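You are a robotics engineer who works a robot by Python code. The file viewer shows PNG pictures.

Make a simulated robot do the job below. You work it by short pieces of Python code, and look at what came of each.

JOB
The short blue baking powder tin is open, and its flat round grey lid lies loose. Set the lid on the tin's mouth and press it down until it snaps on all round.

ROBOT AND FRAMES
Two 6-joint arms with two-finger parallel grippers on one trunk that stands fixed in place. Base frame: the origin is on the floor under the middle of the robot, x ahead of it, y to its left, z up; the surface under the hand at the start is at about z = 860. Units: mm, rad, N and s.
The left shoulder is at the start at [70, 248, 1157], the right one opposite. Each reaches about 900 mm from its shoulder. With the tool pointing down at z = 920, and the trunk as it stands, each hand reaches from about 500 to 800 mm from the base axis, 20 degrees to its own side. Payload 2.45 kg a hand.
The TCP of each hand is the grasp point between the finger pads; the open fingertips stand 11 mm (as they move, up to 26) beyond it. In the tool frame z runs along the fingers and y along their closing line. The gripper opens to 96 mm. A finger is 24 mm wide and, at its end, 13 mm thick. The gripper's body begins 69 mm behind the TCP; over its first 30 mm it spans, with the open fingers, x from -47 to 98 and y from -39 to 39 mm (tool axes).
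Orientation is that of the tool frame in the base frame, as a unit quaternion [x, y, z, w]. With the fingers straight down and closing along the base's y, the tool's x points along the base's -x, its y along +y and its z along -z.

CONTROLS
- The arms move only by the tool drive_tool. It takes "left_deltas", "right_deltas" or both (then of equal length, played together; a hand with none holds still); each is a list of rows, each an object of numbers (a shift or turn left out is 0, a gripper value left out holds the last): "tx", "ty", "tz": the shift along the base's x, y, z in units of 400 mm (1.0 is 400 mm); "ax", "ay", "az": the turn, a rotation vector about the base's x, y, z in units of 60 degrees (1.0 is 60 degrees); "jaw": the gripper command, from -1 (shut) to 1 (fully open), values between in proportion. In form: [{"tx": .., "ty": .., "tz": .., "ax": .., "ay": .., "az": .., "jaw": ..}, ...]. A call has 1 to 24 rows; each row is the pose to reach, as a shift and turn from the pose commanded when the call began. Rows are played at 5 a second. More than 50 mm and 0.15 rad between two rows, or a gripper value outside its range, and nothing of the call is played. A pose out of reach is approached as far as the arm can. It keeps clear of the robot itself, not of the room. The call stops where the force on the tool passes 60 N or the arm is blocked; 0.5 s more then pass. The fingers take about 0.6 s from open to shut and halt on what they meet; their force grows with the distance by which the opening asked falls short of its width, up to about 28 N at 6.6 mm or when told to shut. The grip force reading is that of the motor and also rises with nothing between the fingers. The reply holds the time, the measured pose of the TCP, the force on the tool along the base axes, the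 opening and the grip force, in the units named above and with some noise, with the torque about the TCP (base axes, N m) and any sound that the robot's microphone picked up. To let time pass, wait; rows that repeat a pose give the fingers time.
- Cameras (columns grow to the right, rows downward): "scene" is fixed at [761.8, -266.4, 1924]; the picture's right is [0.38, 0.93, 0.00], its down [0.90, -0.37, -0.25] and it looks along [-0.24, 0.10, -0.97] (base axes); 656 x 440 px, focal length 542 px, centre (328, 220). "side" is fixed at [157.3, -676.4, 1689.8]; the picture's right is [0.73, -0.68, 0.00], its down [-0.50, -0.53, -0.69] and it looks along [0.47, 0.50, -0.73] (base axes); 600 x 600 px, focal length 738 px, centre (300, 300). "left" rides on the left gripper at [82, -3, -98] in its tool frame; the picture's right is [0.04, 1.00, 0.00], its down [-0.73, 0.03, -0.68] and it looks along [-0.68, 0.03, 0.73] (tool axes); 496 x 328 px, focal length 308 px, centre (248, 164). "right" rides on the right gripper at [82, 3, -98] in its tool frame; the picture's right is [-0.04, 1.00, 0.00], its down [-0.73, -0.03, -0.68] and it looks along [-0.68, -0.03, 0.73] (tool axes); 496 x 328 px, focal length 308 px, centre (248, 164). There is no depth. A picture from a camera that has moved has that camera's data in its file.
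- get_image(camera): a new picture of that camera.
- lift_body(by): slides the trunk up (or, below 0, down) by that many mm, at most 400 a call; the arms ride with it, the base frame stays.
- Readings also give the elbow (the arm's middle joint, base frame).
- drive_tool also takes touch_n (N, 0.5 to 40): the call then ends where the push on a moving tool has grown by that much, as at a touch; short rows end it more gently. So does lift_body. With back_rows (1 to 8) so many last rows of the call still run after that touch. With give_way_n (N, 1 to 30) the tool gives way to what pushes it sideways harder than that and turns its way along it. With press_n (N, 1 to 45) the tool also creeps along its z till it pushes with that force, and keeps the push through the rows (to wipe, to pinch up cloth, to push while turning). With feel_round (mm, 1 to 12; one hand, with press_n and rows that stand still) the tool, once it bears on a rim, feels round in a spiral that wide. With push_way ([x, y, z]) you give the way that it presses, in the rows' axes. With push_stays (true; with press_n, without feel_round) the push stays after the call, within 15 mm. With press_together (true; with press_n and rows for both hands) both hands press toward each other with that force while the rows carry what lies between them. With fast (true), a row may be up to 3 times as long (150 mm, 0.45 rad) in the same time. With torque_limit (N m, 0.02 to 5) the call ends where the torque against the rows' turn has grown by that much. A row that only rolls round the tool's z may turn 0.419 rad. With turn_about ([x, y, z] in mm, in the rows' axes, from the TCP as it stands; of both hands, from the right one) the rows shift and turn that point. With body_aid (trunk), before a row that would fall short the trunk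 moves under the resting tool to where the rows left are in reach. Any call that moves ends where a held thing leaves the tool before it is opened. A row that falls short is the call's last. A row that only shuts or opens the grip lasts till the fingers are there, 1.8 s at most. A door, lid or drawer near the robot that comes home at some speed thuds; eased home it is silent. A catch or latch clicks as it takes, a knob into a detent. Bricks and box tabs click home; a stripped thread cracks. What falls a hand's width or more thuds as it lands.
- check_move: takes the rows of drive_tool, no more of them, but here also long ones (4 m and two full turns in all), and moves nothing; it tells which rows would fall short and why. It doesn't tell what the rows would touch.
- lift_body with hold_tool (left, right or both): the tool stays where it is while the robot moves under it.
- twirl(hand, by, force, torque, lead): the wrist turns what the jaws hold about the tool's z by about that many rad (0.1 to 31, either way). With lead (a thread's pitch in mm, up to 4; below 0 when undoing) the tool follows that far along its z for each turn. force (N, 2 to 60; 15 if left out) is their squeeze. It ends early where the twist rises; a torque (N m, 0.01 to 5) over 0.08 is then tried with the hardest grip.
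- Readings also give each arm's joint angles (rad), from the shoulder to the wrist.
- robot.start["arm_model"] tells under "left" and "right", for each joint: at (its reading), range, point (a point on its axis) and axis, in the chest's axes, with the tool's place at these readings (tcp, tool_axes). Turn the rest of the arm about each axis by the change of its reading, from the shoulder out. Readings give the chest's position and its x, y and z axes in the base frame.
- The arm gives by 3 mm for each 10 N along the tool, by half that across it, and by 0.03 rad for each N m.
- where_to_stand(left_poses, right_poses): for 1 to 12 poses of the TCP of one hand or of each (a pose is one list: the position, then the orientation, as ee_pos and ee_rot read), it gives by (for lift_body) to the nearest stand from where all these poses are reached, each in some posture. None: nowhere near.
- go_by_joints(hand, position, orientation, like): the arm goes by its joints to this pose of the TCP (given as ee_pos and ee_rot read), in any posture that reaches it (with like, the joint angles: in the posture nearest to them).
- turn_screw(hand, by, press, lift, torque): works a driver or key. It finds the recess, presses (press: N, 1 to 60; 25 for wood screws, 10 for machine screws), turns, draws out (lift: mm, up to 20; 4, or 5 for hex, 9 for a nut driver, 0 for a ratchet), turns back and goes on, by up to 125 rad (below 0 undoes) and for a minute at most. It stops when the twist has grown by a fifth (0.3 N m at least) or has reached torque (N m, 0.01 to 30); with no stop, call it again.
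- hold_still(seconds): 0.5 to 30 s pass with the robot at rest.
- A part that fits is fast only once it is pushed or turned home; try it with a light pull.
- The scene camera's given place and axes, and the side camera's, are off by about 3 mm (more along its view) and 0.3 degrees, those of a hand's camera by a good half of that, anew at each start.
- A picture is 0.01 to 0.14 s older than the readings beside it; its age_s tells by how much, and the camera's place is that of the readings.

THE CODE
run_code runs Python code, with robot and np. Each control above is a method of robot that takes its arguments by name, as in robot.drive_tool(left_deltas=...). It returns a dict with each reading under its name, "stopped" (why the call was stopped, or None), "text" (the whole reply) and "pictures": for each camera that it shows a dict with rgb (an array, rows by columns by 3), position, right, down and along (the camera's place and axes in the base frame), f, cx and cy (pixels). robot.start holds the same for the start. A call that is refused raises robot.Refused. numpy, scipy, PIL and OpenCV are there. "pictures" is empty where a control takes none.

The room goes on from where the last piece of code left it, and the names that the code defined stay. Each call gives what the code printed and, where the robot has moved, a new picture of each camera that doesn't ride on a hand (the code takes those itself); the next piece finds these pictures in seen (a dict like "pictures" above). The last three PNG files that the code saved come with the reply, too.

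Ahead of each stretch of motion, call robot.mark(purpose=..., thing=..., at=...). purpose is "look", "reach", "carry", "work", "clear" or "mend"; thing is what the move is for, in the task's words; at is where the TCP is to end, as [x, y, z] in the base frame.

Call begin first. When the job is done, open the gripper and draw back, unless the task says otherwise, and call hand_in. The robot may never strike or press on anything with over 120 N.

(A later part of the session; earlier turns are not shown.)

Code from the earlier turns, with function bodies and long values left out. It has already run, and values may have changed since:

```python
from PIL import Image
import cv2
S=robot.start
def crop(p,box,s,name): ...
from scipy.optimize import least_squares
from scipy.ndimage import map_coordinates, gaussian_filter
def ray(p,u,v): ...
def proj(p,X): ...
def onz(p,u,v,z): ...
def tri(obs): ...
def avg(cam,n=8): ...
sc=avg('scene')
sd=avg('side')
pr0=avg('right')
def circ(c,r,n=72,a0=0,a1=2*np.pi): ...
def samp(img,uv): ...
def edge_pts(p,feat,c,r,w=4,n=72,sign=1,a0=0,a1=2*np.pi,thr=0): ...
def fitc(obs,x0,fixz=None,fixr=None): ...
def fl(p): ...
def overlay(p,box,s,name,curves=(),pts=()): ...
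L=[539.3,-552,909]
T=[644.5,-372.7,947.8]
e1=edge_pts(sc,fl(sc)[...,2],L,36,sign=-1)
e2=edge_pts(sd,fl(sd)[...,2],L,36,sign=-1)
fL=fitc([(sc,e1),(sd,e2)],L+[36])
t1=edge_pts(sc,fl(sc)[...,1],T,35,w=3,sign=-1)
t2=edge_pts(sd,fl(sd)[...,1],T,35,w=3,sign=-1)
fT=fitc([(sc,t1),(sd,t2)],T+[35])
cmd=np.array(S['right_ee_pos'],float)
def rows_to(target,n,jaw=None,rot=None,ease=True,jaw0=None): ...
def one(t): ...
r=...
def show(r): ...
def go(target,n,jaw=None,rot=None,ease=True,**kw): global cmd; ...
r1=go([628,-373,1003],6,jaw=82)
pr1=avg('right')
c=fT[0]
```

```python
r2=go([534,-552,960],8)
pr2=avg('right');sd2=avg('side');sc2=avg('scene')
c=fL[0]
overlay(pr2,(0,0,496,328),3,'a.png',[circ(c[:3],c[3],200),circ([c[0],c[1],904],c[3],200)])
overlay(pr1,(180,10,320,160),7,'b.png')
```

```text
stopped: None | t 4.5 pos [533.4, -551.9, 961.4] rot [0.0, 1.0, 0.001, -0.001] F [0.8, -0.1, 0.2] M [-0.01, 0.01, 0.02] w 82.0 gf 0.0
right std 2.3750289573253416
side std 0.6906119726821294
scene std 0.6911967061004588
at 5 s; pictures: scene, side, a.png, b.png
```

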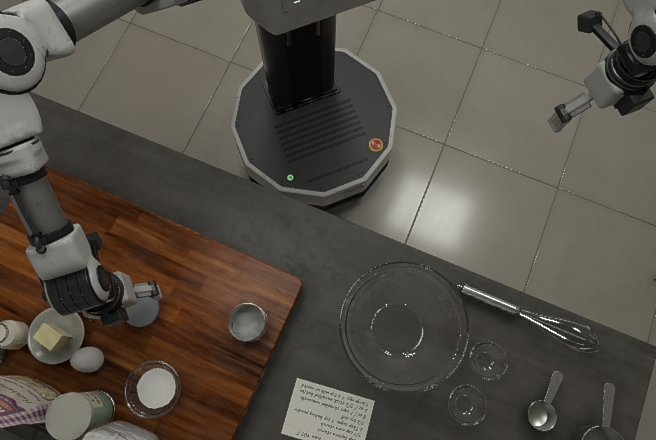

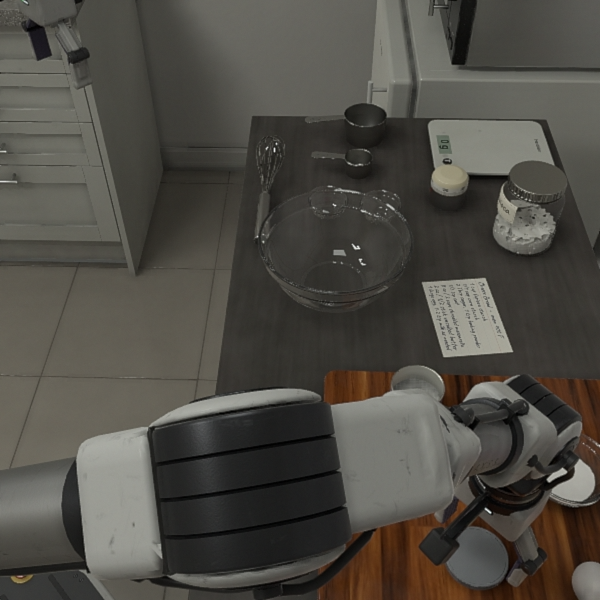

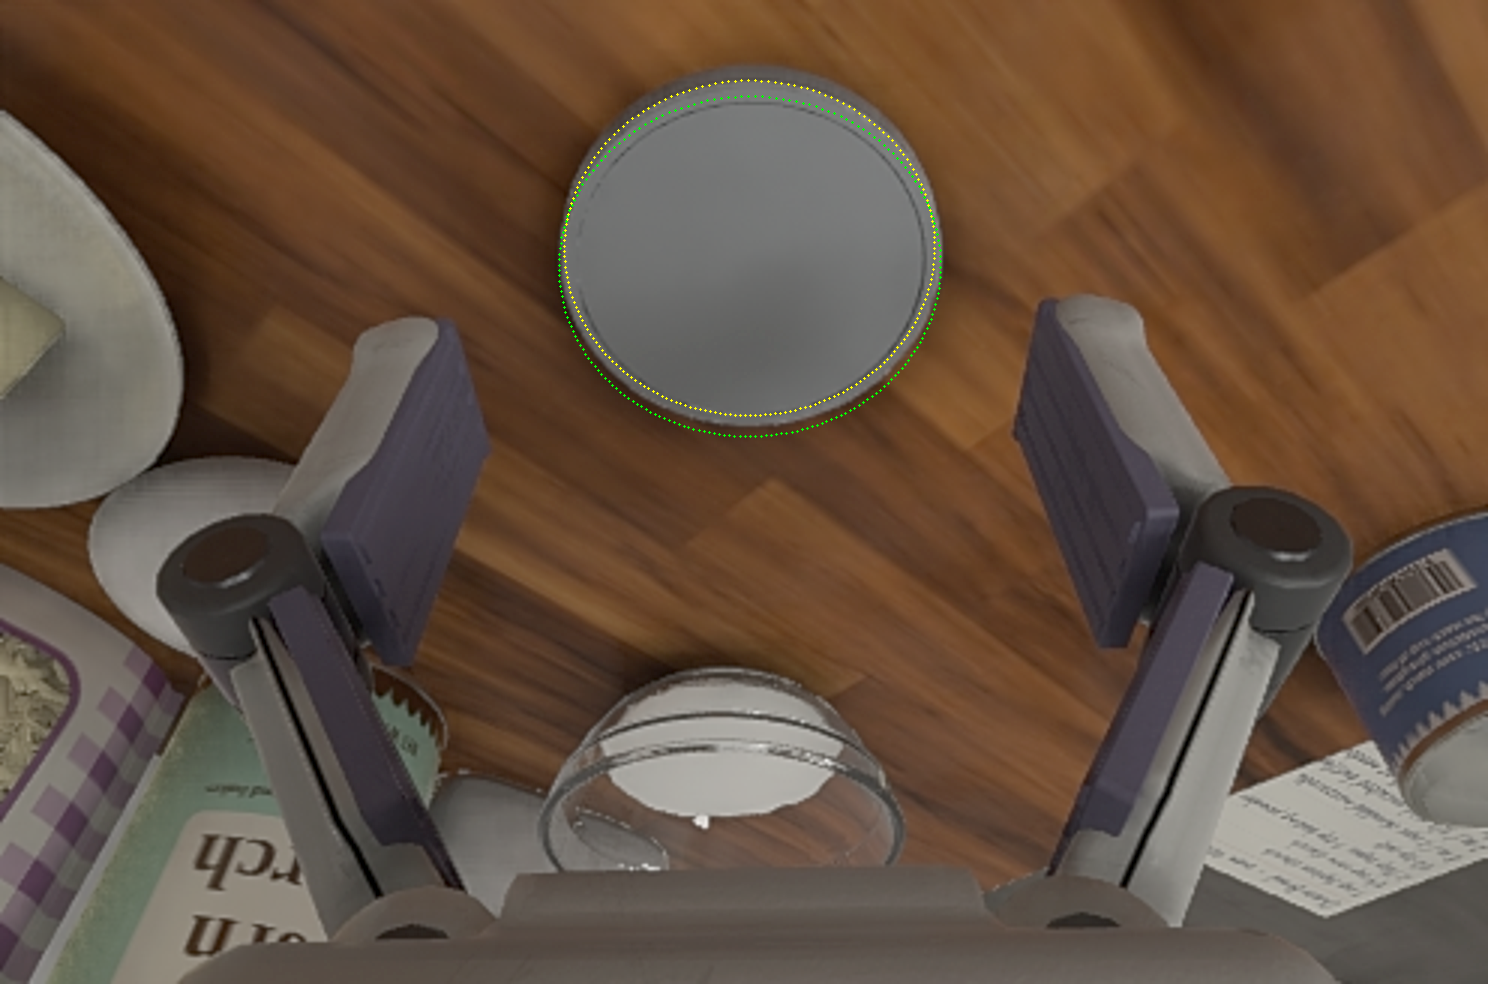

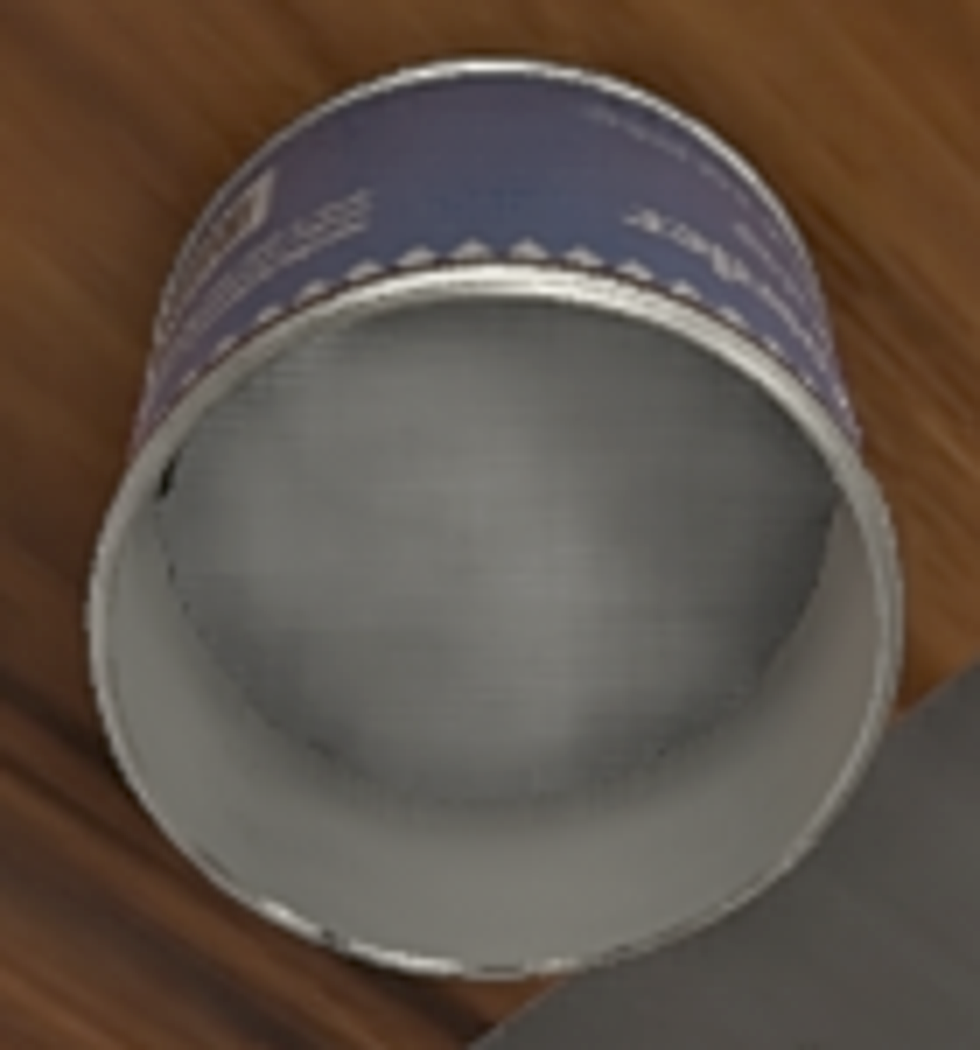

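```python
def chroma(p):
    a=fl(p); return a[...,2]-0.5*a[...,0]
# lid: far-half silhouette = top edge
L2=[537,-551.5,911]
e3=edge_pts(pr2,chroma(pr2),L2,35,w=3,n=90,sign=-1,a0=-1.9,a1=1.9)
e4=edge_pts(pr2,chroma(pr2),[537,-551.5,904],35,w=3,n=50,sign=-1,a0=2.2,a1=4.08)
for z in (907,909,911,913): print('lid top',z,fitc([(pr2,e3)],L2+[35],fixz=z))
for z in (901,903,905,907): print('lid bot',z,fitc([(pr2,e4)],L2+[35],fixz=z))
T2=[641.3,-373,950]
t3=edge_pts(pr1,fl(pr1)[...,2],T2,33.5,w=2,n=90,sign=-1,a0=-2,a1=2)
t0=edge_pts(pr0,fl(pr0)[...,2],T2,33.5,w=2,n=90,sign=-1,a0=-1,a1=.7)
for z in (946,948,950,952): print('tin',z,fitc([(pr1,t3)],T2+[33.5],fixz=z))
print('tin stereo',fitc([(pr1,t3),(pr0,t0)],T2+[33.5]))
# board height by plane sweep
def ortho(p,z,xs,ys):
    X,Y=np.meshgrid(xs,ys,indexing='ij');uv=proj(p,np.stack([X.ravel(),Y.ravel(),np.full(X.size,z)],1))
    a=fl(p);H,W=a.shape[:2]
    o=np.stack([samp(a[...,k],uv) for k in range(3)],1).reshape(X.shape+(3,))
    ok=((uv[:,0]>2)&(uv[:,0]<W-2)&(uv[:,1]>2)&(uv[:,1]<H-2)).reshape(X.shape)&(o[...,0]>1.9*o[...,2])
    ok=cv2.erode(ok.astype(np.uint8),np.ones((13,13)))>0
    g=np.log(o[...,0]+5);g=gaussian_filter(g,1)-gaussian_filter(g,4)
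    return g,ok
xs=np.arange(450,720,1.);ys=np.arange(-650,-280,1.)
for a,b,nm in((pr1,pr2,'12'),(pr0,pr1,'01'),(sc,sd,'fixed')):
    res=[]
    for z in np.arange(896,912,1.):
        g1,o1=ortho(a,z,xs,ys);g2,o2=ortho(b,z,xs,ys);m=o1&o2
        res.append((z,round(np.corrcoef(g1[m],g2[m])[0,1],3)))
    print(nm,m.sum(),[(int(a),float(b)) for a,b in res])
# pad corners in hand coordinates
def pad(p,tcp,uvL,uvR,w):
    dl=ray(p,*uvL);dr=ray(p,*uvR)
    # same z, y apart by w
    s=w/(dr[1]/-dr[2]-dl[1]/-dl[2])
    return np.round(p['position']+dl*s/-dl[2]-tcp,1),np.round(p['position']+dr*s/-dr[2]-tcp,1)
tcp0=np.array(S['right_ee_pos']);tcp2=np.array(r2['right_ee_pos'])
print('96 near',pad(pr0,tcp0,(655/5,90+132/5),(300+337/5,90+90/5),95.9))
print('96 far',pad(pr0,tcp0,(728/5,90+345/5),(300+281/5,90+315/5),95.9))
print('82 near',pad(pr2,tcp2,(455/3,322/3),(1041/3,300/3),82))
print('82 far',pad(pr2,tcp2,(490/3,450/3),(1013/3,435/3),82))
overlay(pr2,(180,15,320,150),7,'a.png',[],[e3,e4])
overlay(pr1,(180,10,320,160),7,'b.png',[],[t3])
```

```text
lid top 907 (array([ 539.19, -551.39,  911.  ,   35.11]), np.float64(0.098))
lid top 909 (array([ 538.05, -551.37,  911.  ,   34.65]), np.float64(0.097))
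lid top 911 (array([ 536.91, -551.34,  911.44,   34.19]), np.float64(0.096))
lid top 913 (array([ 535.76, -551.31,  911.  ,   33.73]), np.float64(0.094))
lid bot 901 (array([ 536.68, -550.4 ,  911.  ,   33.16]), np.float64(0.18))
lid bot 903 (array([ 535.62, -550.39,  911.  ,   32.75]), np.float64(0.178))
lid bot 905 (array([ 534.55, -550.37,  913.32,   32.34]), np.float64(0.176))
lid bot 907 (array([ 533.49, -550.36,  911.  ,   31.92]), np.float64(0.175))
tin 946 (array([ 643.35, -373.13,  950.29,   34.11]), np.float64(0.131))
tin 948 (array([ 642.11, -373.1 ,  950.29,   33.67]), np.float64(0.13))
tin 950 (array([ 640.87, -373.07,  950.02,   33.24]), np.float64(0.129))
tin 952 (array([ 639.62, -373.04,  950.05,   32.81]), np.float64(0.127))
tin stereo (array([ 642.22, -373.09,  947.74,   33.74]), np.float64(0.109))
12 3949 [(896, 0.76), (897, 0.799), (898, 0.838), (899, 0.875), (900, 0.905), (901, 0.921), (902, 0.904), (903, 0.849), (904, 0.759), (905, 0.659), (906, 0.558), (907, 0.465), (908, 0.387), (909, 0.307), (910, 0.233), (911, 0.157)]
01 448 [(896, 0.951), (897, 0.976), (898, 0.988), (899, 0.981), (900, 0.963), (901, 0.925), (902, 0.878), (903, 0.819), (904, 0.768), (905, 0.684), (906, 0.611), (907, 0.55), (908, 0.467), (909, 0.393), (910, 0.292), (911, 0.176)]
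fixed 38759 [(896, 0.737), (897, 0.783), (898, 0.827), (899, 0.869), (900, 0.908), (901, 0.94), (902, 0.964), (903, 0.977), (904, 0.977), (905, 0.964), (906, 0.939), (907, 0.905), (908, 0.866), (909, 0.822), (910, 0.777), (911, 0.731)]
96 near (array([-10.5, -48. ,  -8.4]), array([-10.5,  47.9,  -8.4]))
96 far (array([ 12.5, -48. ,  -7.9]), array([12.9, 47.9, -7.9]))
82 near (array([-12.4, -40.9, -13.3]), array([-12.6,  41.1, -13.3]))
82 far (array([ 10.8, -41.1, -12.9]), array([ 11.1,  40.9, -12.9]))
at 5 s; pictures: a.png, b.png
```

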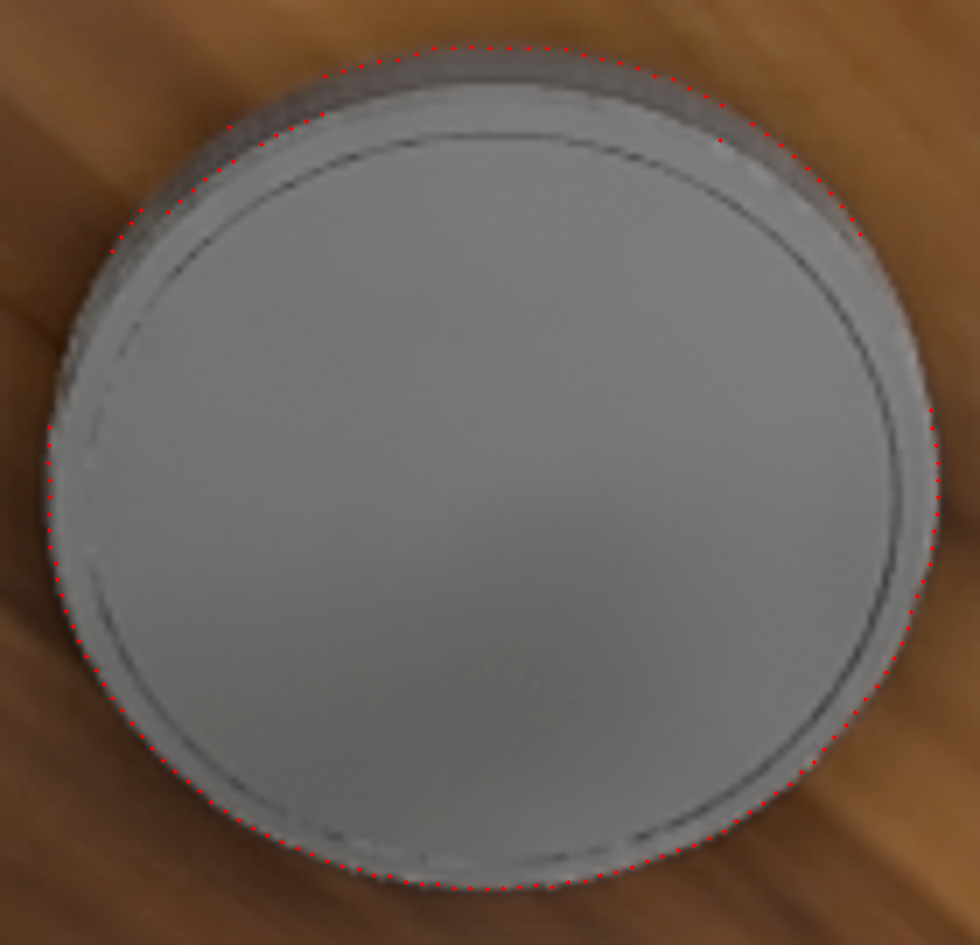

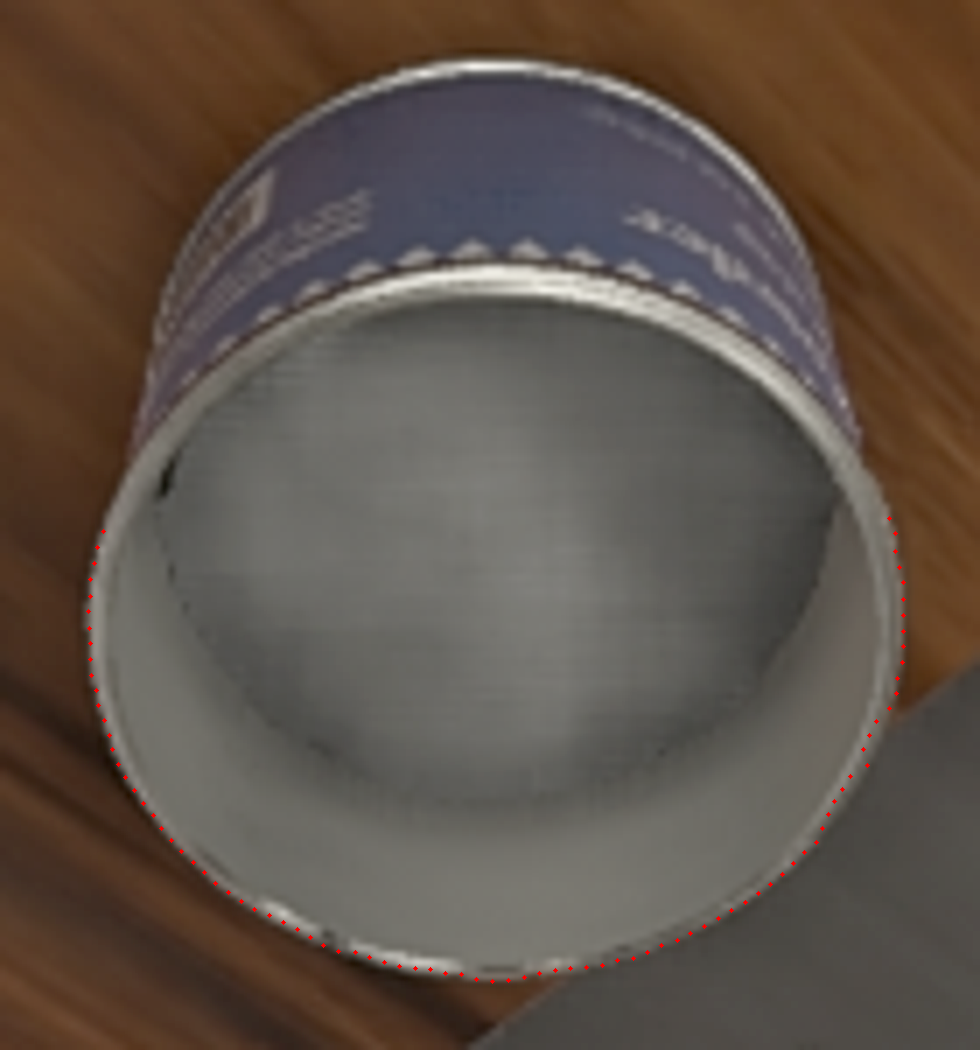

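```python
robot.mark(purpose='reach',thing='flat round grey lid',at=[538.6,-551.4,920.7])
r3=go([539.0,-551.5,919.4],6,jaw=78,touch_n=5)
pr3=avg('right')
overlay(pr3,(100,20,400,240),4,'a.png',[circ([538.6,-551.4,908],34.9,200),circ([538.6,-551.4,901],34.9,200)])
e5=edge_pts(pr3,chroma(pr3),[538.6,-551.4,908],34.9,w=2,n=60,sign=-1,a0=-1.0,a1=1.0)
e5b=edge_pts(pr3,fl(pr3)[...,2],[538.6,-551.4,908],34.9,w=1.3,n=60,sign=-1,a0=2.3,a1=3.98)
e3b=edge_pts(pr2,fl(pr2)[...,2],[538.6,-551.4,908],34.9,w=1.3,n=60,sign=-1,a0=2.3,a1=3.98)
E3=np.vstack([e3,e3b]);E5=np.vstack([e5,e5b])
print(fitc([(pr2,E3),(pr3,E5)],[538.6,-551.4,908,35]))
for z in (906,908,910): print(z,fitc([(pr2,E3)],[538.6,-551.4,908,35],fixz=z),fitc([(pr3,E5)],[538.6,-551.4,908,35],fixz=z))
```

```text
stopped: None | t 6.7 pos [538.0, -550.3, 919.8] rot [0.0, 1.0, 0.001, -0.002] F [-0.5, -1.1, 0.2] M [0.01, 0.03, -0.01] w 77.9 gf 0.1
right std 3.543119765645532
(array([ 542.04, -551.39,  901.88,   36.34]), np.float64(0.131))
906 (array([ 539.7 , -551.39,  908.  ,   35.37]), np.float64(0.079)) (array([ 538.86, -550.82,  908.  ,   35.23]), np.float64(0.1))
908 (array([ 538.56, -551.36,  908.  ,   34.91]), np.float64(0.078)) (array([ 537.4 , -550.77,  908.  ,   34.6 ]), np.float64(0.098))
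910 (array([ 537.41, -551.33,  908.03,   34.45]), np.float64(0.077)) (array([ 535.94, -550.71,  907.13,   33.97]), np.float64(0.097))
at 7 s; pictures: scene, side, a.png
```

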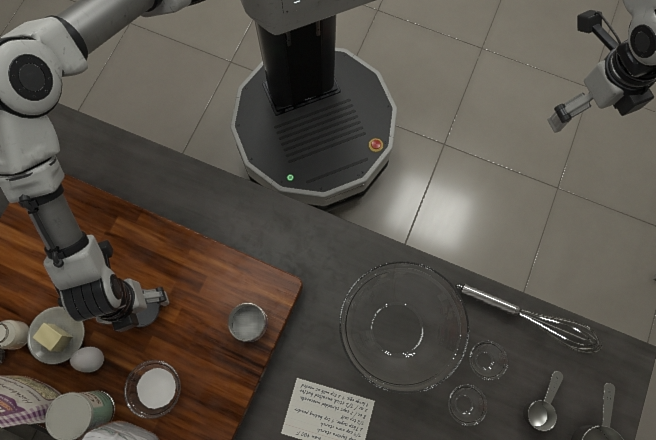

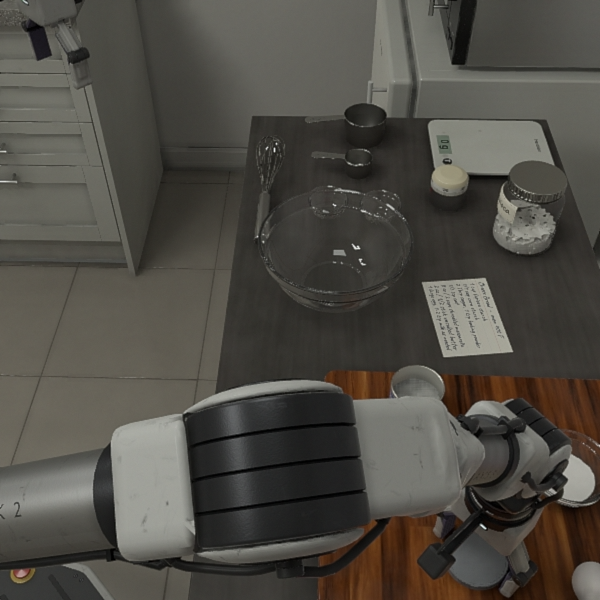

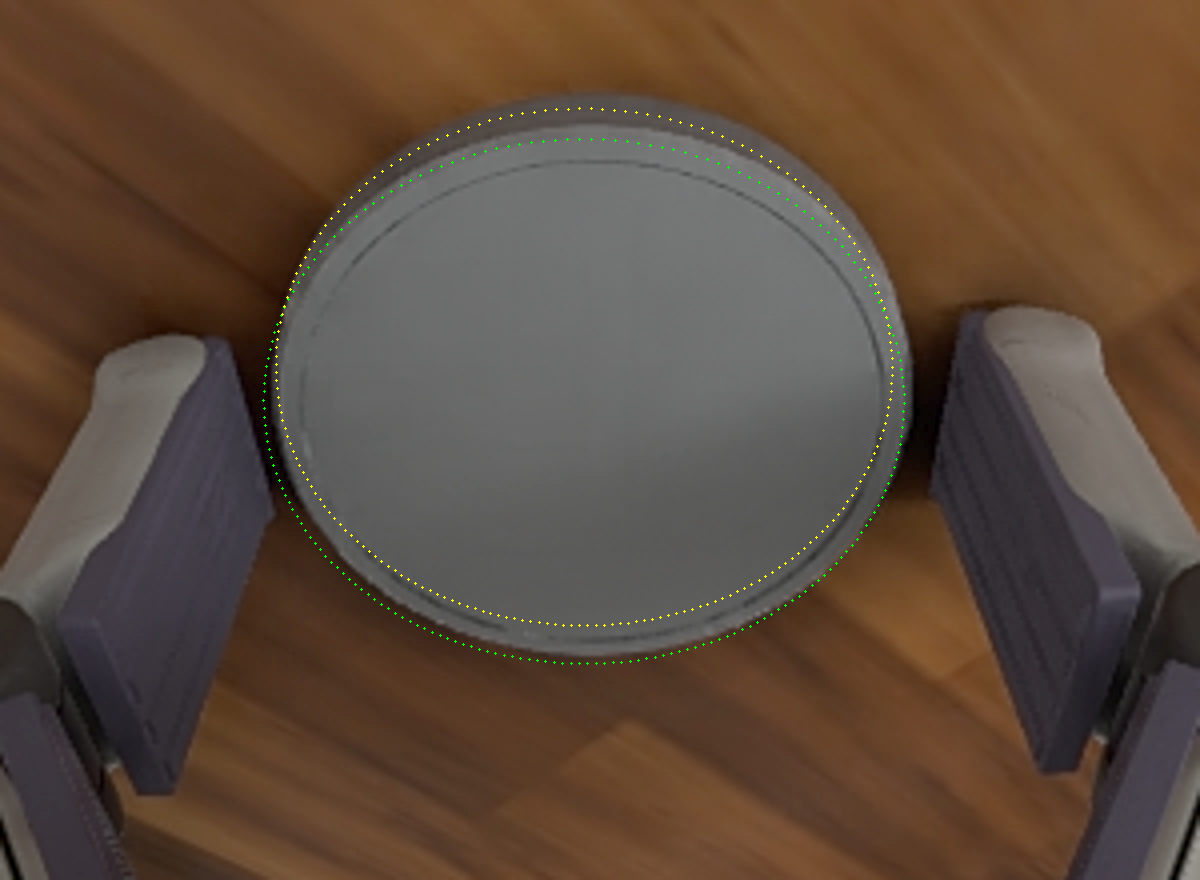

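```python
for i in range(4):
    p=robot.get_image(camera='right')['pictures']['right'];print(p['position'],p['along'],p['right'],p['age_s'])
for q in (pr0,pr1,pr2,pr3): print(q['position'],q['along'],q['right'],q['age_s'])
tcp3=np.array(r3['right_ee_pos'])
print('78 near',pad(pr3,tcp3,(100+226/4,20+340/4),(100+962/4,20+314/4),77.9))
print('78 far',pad(pr3,tcp3,(100+275/4,20+512/4),(100+930/4,20+492/4),77.9))
xs=np.arange(450,720,1.);ys=np.arange(-720,-380,1.)
for a,b,nm in((pr2,pr3,'23'),(pr1,pr3,'13')):
    res=[]
    for z in np.arange(892,906,1.):
        g1,o1=ortho(a,z,xs,ys);g2,o2=ortho(b,z,xs,ys);m=o1&o2
        res.append((z,round(np.corrcoef(g1[m],g2[m])[0,1],3)))
    print(nm,m.sum(),[(int(a),float(b)) for a,b in res])
sd3=avg('side')
overlay(sd3,(430,510,550,600),9,'a.png')
```

```text
[ 456.8 -547.5 1018.2] [ 0.6763 -0.0258 -0.7362] [0.0405 0.9992 0.0023] 0.049
[ 456.8 -547.5 1018.2] [ 0.6763 -0.0258 -0.7362] [0.0405 0.9992 0.0023] 0.049
[ 456.8 -547.5 1018.2] [ 0.6763 -0.0258 -0.7362] [0.0405 0.9992 0.0023] 0.049
[ 456.8 -547.5 1018.2] [ 0.6763 -0.0258 -0.7362] [0.0405 0.9992 0.0023] 0.049
[ 599.2 -245.8 1107.4] [ 0.6776 -0.0271 -0.7349] [4.090e-02 9.992e-01 8.000e-04] 0.04
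[ 545.5 -370.8 1103.4] [ 0.6771 -0.0274 -0.7354] [ 4.030e-02  9.992e-01 -2.000e-04] 0.041
[ 451.6 -549.3 1060.2] [ 0.6788 -0.0266 -0.7339] [0.0403 0.9992 0.0012] 0.025
[ 456.8 -547.5 1018.2] [ 0.6763 -0.0258 -0.7362] [0.0405 0.9992 0.0023] 0.049
78 near (array([-12.4, -38.8, -15.5]), array([-12.3,  39.1, -15.5]))
78 far (array([ 11.4, -38.7, -15.5]), array([ 11.7,  39.2, -15.5]))
23 15260 [(892, 0.917), (893, 0.919), (894, 0.907), (895, 0.885), (896, 0.852), (897, 0.81), (898, 0.756), (899, 0.698), (900, 0.636), (901, 0.575), (902, 0.511), (903, 0.445), (904, 0.381), (905, 0.321)]
13 5438 [(892, 0.349), (893, 0.375), (894, 0.414), (895, 0.449), (896, 0.489), (897, 0.534), (898, 0.589), (899, 0.653), (900, 0.72), (901, 0.76), (902, 0.761), (903, 0.736), (904, 0.712), (905, 0.694)]
side std 0.6906687971584539
at 7 s; pictures: a.png
```

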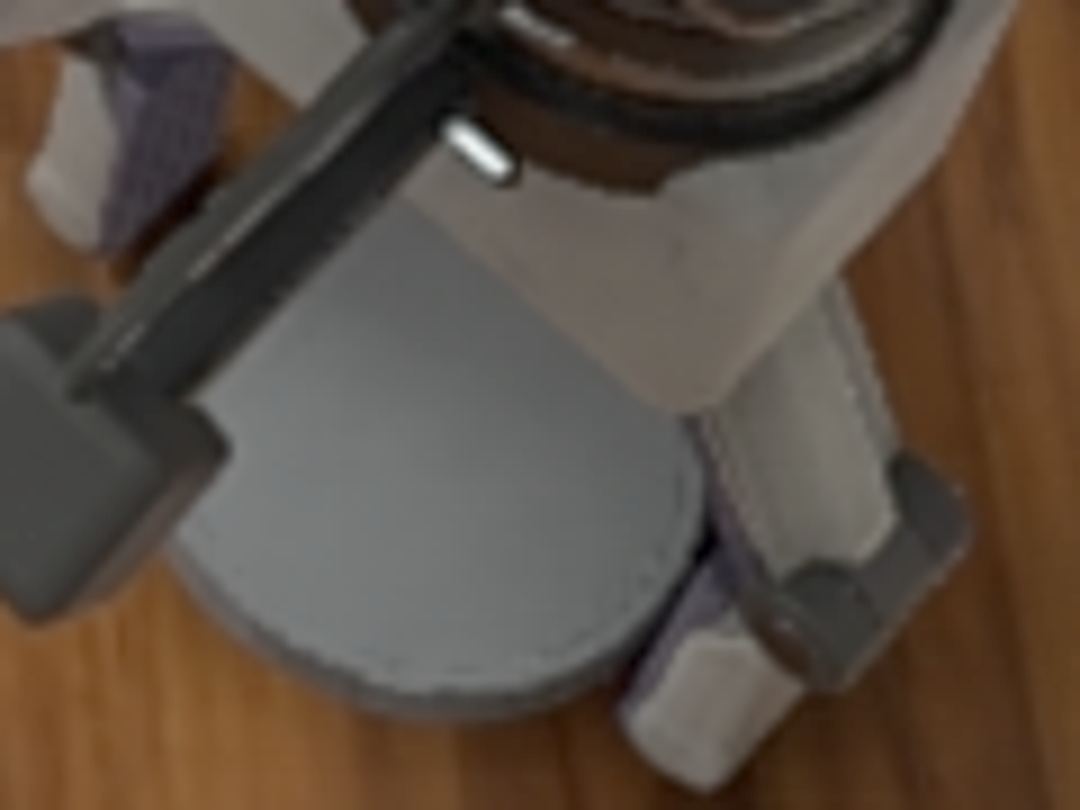

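```python
r4=robot.drive_tool(right_deltas=[{'jaw':68/48-1},{'jaw':-1}]);show(r4)
pr4=avg('right')
overlay(pr4,(100,20,400,240),4,'a.png')
```

```text
stopped: None | t 7.9 pos [536.9, -550.9, 920.5] rot [0.0, 1.0, 0.001, -0.001] F [0.1, 0.3, 0.6] M [0.02, 0.02, -0.05] w 70.6 gf 27.0
right std 1.9149055351636326
at 8 s; pictures: scene, side, a.png
```

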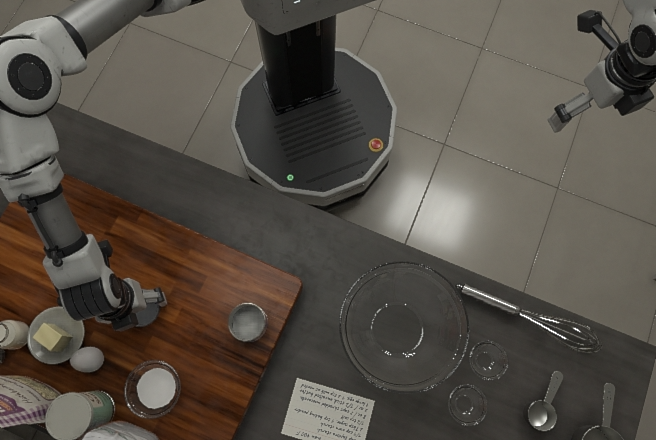

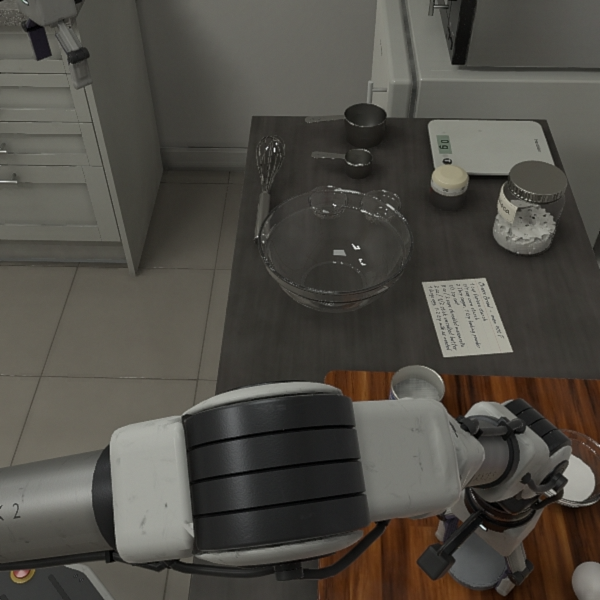

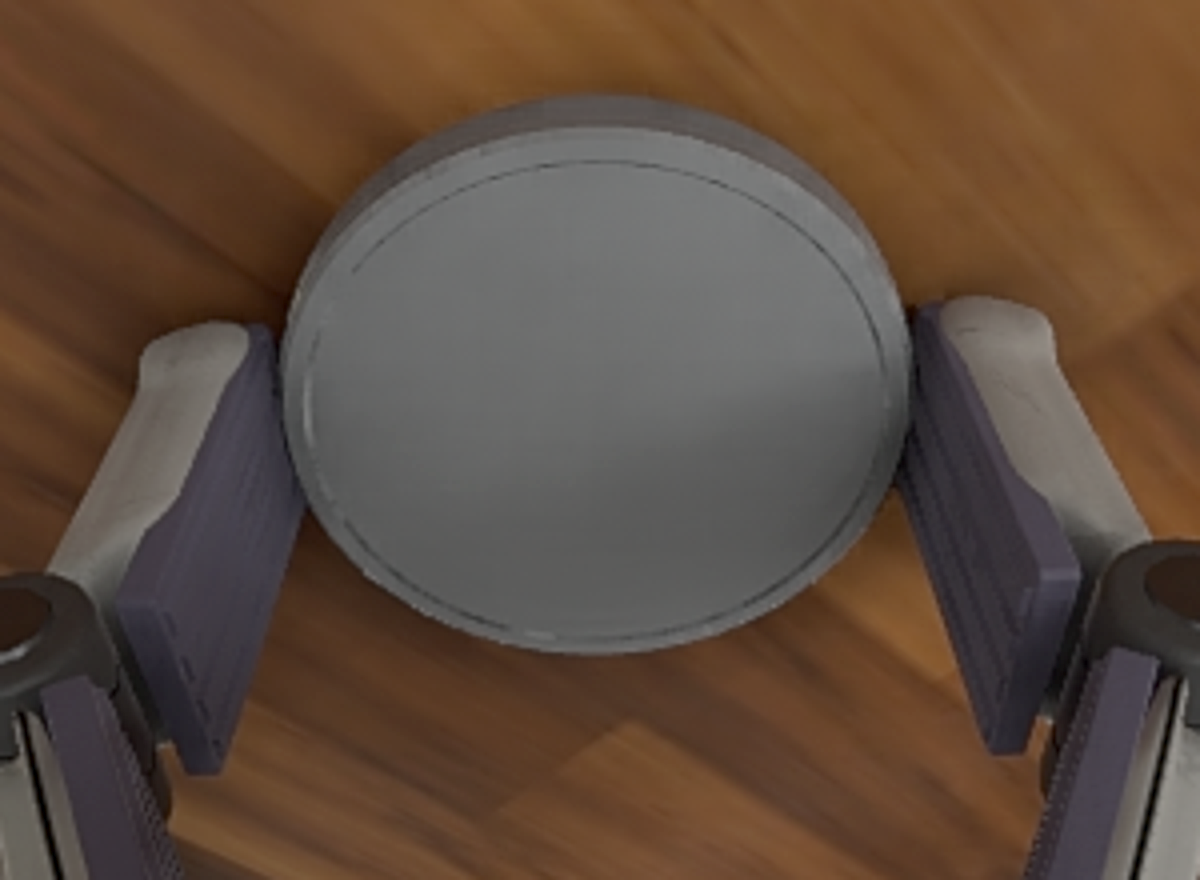

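```python
def bez(pts,n):
    pts=np.array(pts,float);o=[]
    for i in range(1,n+1):
        s=i/n;s=s*s*(3-2*s);q=pts.copy()
        while len(q)>1:q=q[:-1]*(1-s)+q[1:]*s
        o.append(q[0])
    return np.array(o)
def path(ps,jaws=None,**kw):
    global cmd
    rows=[one(p) for p in ps]
    if jaws is not None:
        for r_,j in zip(rows,jaws):
            if j is not None:r_['jaw']=float(j/48-1)
    r=robot.drive_tool(right_deltas=rows,**kw);cmd=np.array(ps[-1],float);show(r);return r
robot.mark(purpose='carry',thing='flat round grey lid',at=[642.7,-373.1,965])
ps=bez([cmd,[545,-541,1000],[625,-404,1005],[643,-373.3,978]],11);print(np.round(ps))
r5=path(ps)
pr5=avg('right');sd5=avg('side')
overlay(pr5,(100,0,400,220),4,'a.png',[circ([642.7,-373.1,947],33.9,200),circ([642.7,-373.1,901],33.9,200)])
overlay(sd5,(370,330,480,440),9,'b.png')
overlay(pr5,(160,0,340,120),7,'c.png')
```

```text
[[ 540. -551.  925.]
 [ 542. -546.  939.]
 [ 549. -535.  956.]
 [ 561. -514.  973.]
 [ 577. -486.  985.]
 [ 596. -454.  992.]
 [ 614. -423.  992.]
 [ 628. -399.  989.]
 [ 637. -384.  984.]
 [ 642. -376.  980.]
 [ 643. -373.  978.]]
stopped: None | t 10.5 pos [643.5, -373.9, 978.3] rot [0.0, 1.0, 0.001, -0.001] F [0.0, -0.5, -1.0] M [0.04, 0.02, 0.01] w 70.6 gf 27.2
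right std 2.0460323403740728
side std 0.6906141051149888
at 11 s; pictures: scene, side, a.png, b.png, c.png
```

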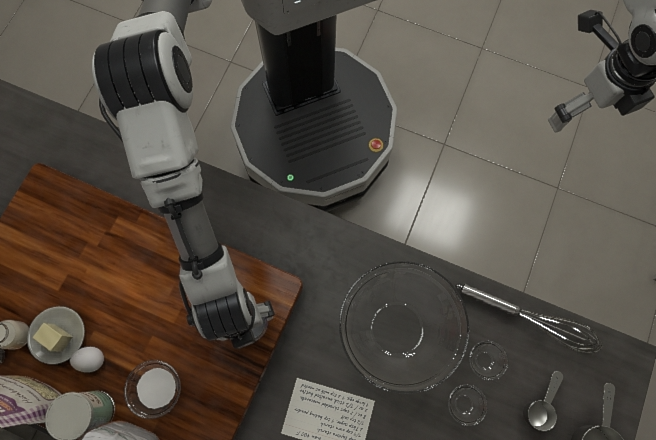

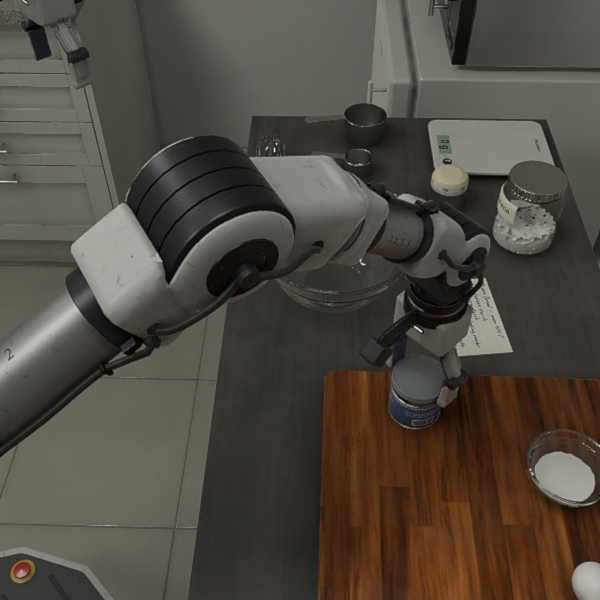

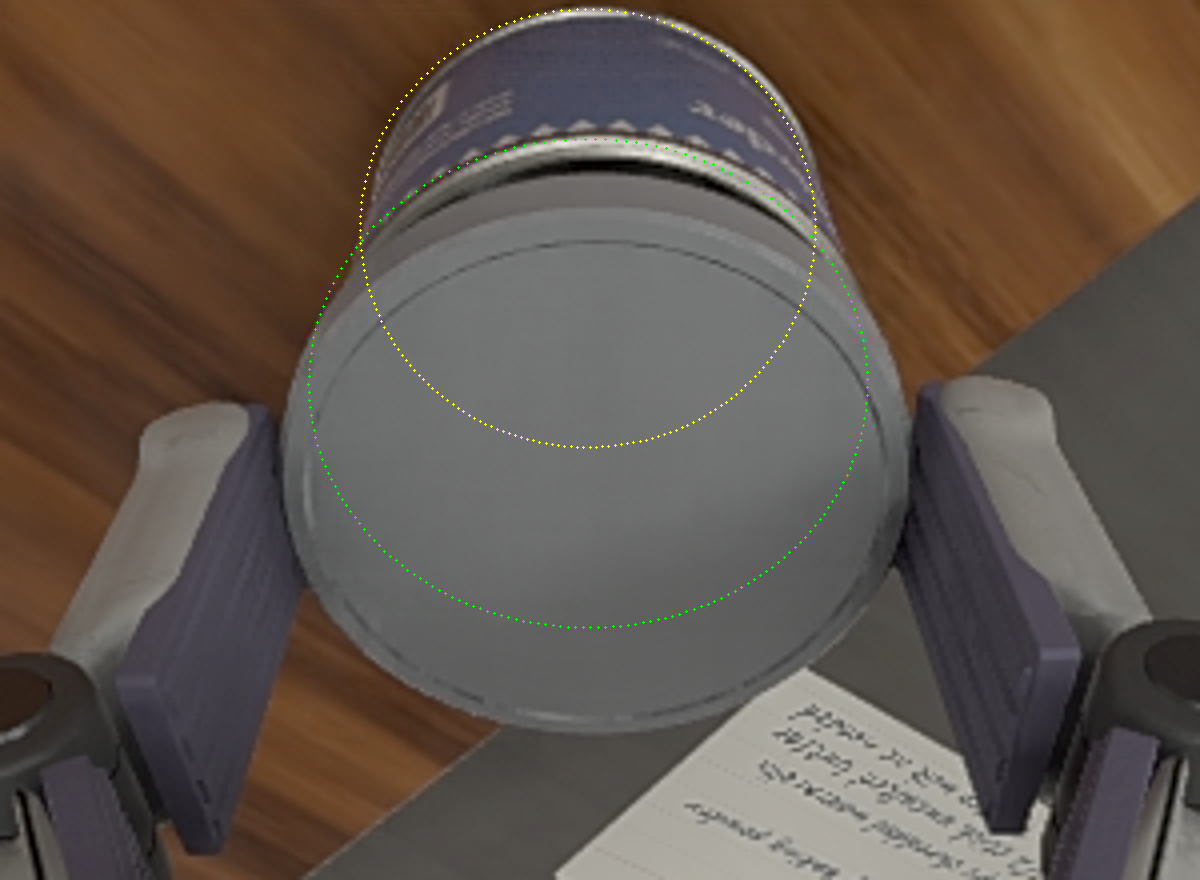

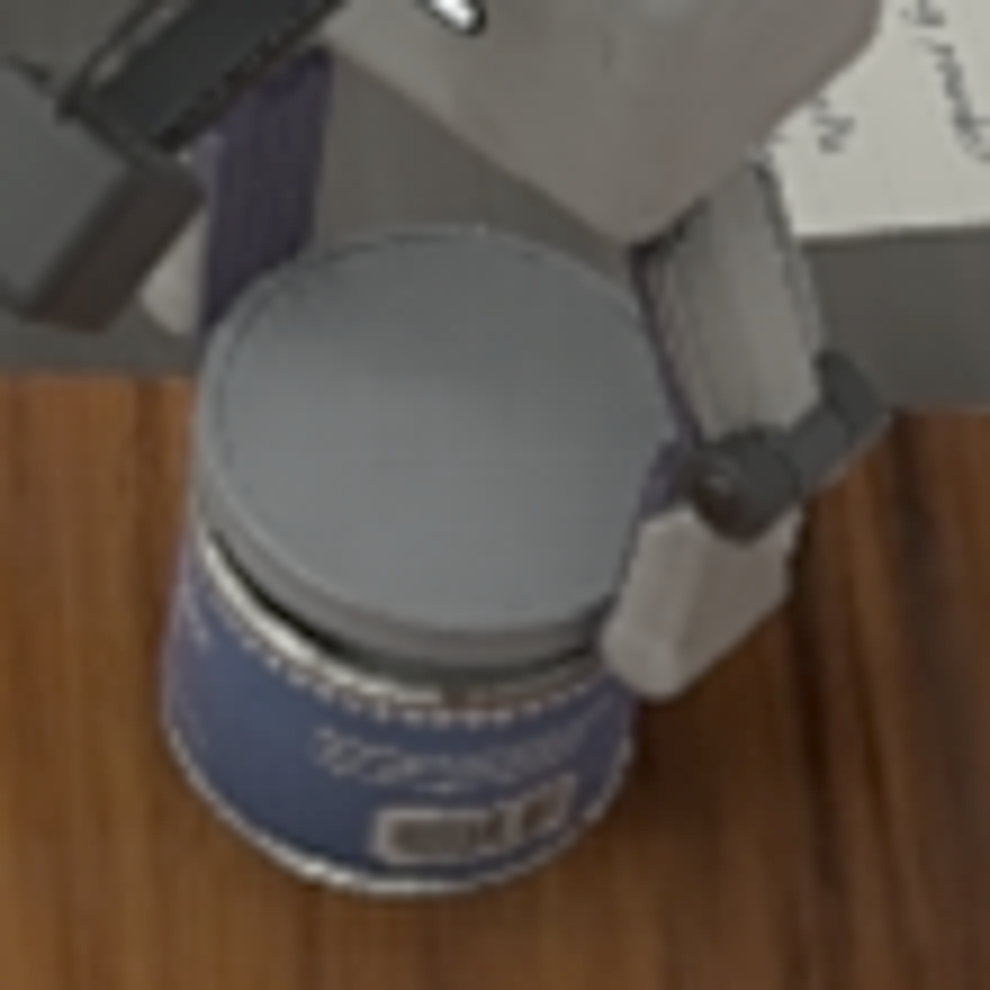

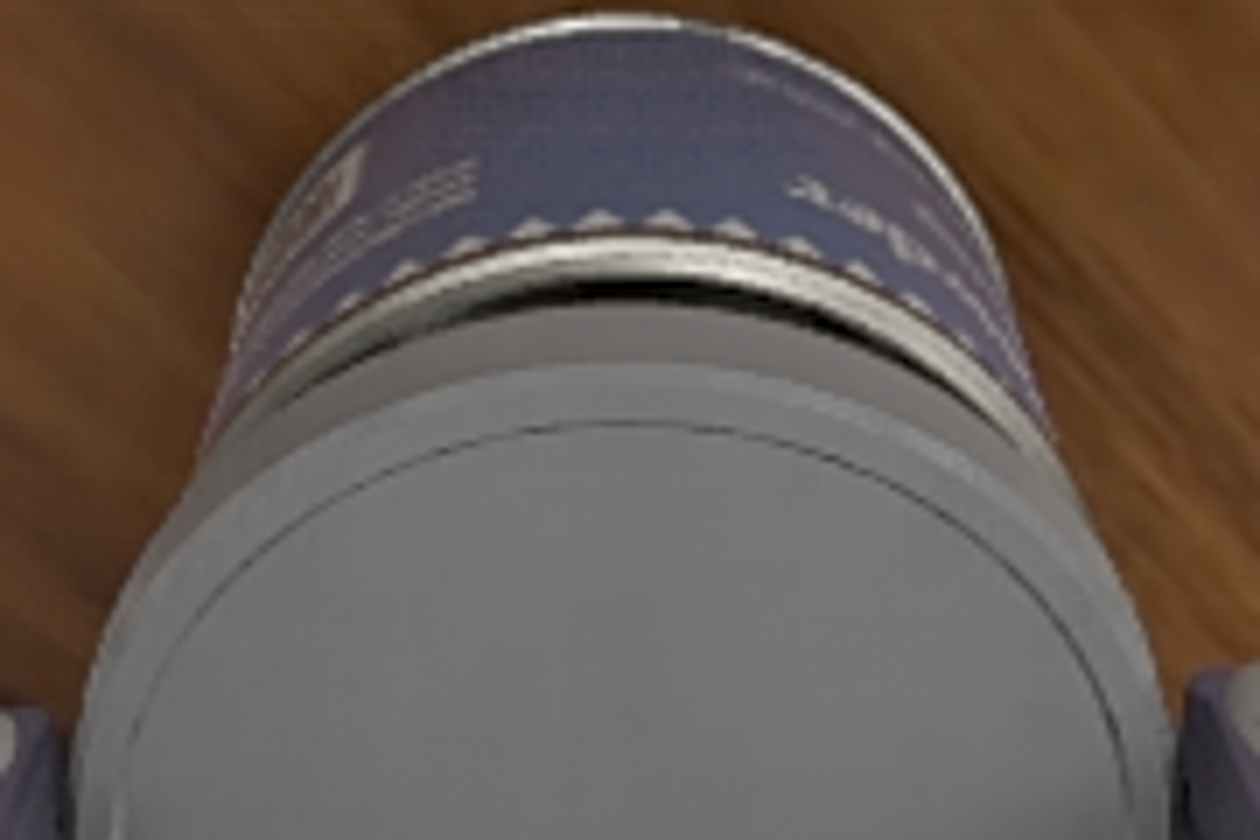

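```python
print(pr4['position'],pr5['position'],pr5['along'],pr5['right'])
# lid edges from pr4 (same in hand), reused with pr5 pose
c4=[538.5,-550.4,906]
a=edge_pts(pr4,chroma(pr4),c4,35.2,w=2.5,n=60,sign=-1,a0=-1.0,a1=1.0)
b=edge_pts(pr4,fl(pr4)[...,2],c4,35.2,w=2,n=60,sign=-1,a0=2.3,a1=3.98)
E4=np.vstack([a,b])
for z in (963,964,965,966,967): print('lid',z,fitc([(pr5,E4)],[643,-373,965,35],fixz=z))
b5=edge_pts(pr5,fl(pr5)[...,1],[643.3,-373.8,965],35.2,w=2,n=60,sign=-1,a0=2.3,a1=3.98)
print('lid near edge now',fitc([(pr5,b5)],[643,-373,965,35],fixz=965,fixr=35.1),'before',fitc([(pr5,b)],[643,-373,965,35],fixz=965,fixr=35.1))
Tc=[642.7,-373.0,947]
for nm,p in (('1',pr1),('5',pr5)):
    ti=edge_pts(p,fl(p)[...,1],Tc,31.2,w=1.5,n=40,sign=1,a0=2.45,a1=3.83)
    to=edge_pts(p,fl(p)[...,1],Tc,34.3,w=1.5,n=50,sign=-1,a0=2.25,a1=4.03)
    tb=edge_pts(p,fl(p)[...,2],[642.7,-373,902],33.9,w=2,n=50,sign=-1,a0=2.1,a1=4.18)
    print(nm,'inner',fitc([(p,ti)],Tc+[31],fixz=947,fixr=31.3),'outer',fitc([(p,to)],Tc+[31],fixz=946,fixr=33.9),'bottom',fitc([(p,tb)],Tc+[31],fixz=901,fixr=33.9))
    if nm=='1': ti1,to1,tb1=ti,to,tb
overlay(pr5,(160,0,340,120),7,'c.png',[],[ti,to,tb,b5])
# side camera
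es=edge_pts(sd5,fl(sd5)[...,2],[643.5,-373.5,967.5],34.6,w=2.5,n=72,sign=-1)
for z in (965,967,969): print('side lid',z,fitc([(sd5,es)],[643,-373,965,35],fixz=z))
overlay(sd5,(370,330,480,440),9,'b.png',[],[es])
```

```text
[ 455.2 -548.3 1017.9] [ 561.2 -370.  1077.8] [ 0.6784 -0.0237 -0.7343] [0.039  0.9992 0.0038]
lid 963 (array([ 645.45, -372.34,  964.41,   36.13]), np.float64(0.061))
lid 964 (array([ 644.71, -372.32,  964.85,   35.81]), np.float64(0.061))
lid 965 (array([ 643.98, -372.3 ,  964.96,   35.5 ]), np.float64(0.06))
lid 966 (array([ 643.24, -372.28,  964.7 ,   35.18]), np.float64(0.06))
lid 967 (array([ 642.51, -372.26,  965.  ,   34.87]), np.float64(0.059))
lid near edge now (array([ 643.42, -372.64,  965.  ,   35.  ]), np.float64(0.195)) before (array([ 643.53, -372.23,  965.  ,   35.  ]), np.float64(0.032))
1 inner (array([ 642.12, -372.96,  947.  ,   31.  ]), np.float64(0.105)) outer (array([ 643.25, -373.01,  947.  ,   31.  ]), np.float64(0.051)) bottom (array([ 642.93, -373.04,  947.  ,   31.  ]), np.float64(0.039))
5 inner (array([ 641.93, -372.17,  947.  ,   31.  ]), np.float64(0.164)) outer (array([ 642.86, -371.83,  947.  ,   31.  ]), np.float64(0.067)) bottom (array([ 642.67, -371.71,  947.  ,   31.  ]), np.float64(0.03))
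side lid 965 (array([ 646.25, -371.66,  965.01,   34.7 ]), np.float64(0.48))
side lid 967 (array([ 644.9, -372.5,  965. ,   34.6]), np.float64(0.479))
side lid 969 (array([ 643.55, -373.34,  965.  ,   34.51]), np.float64(0.478))
at 11 s; pictures: c.png, b.png
```

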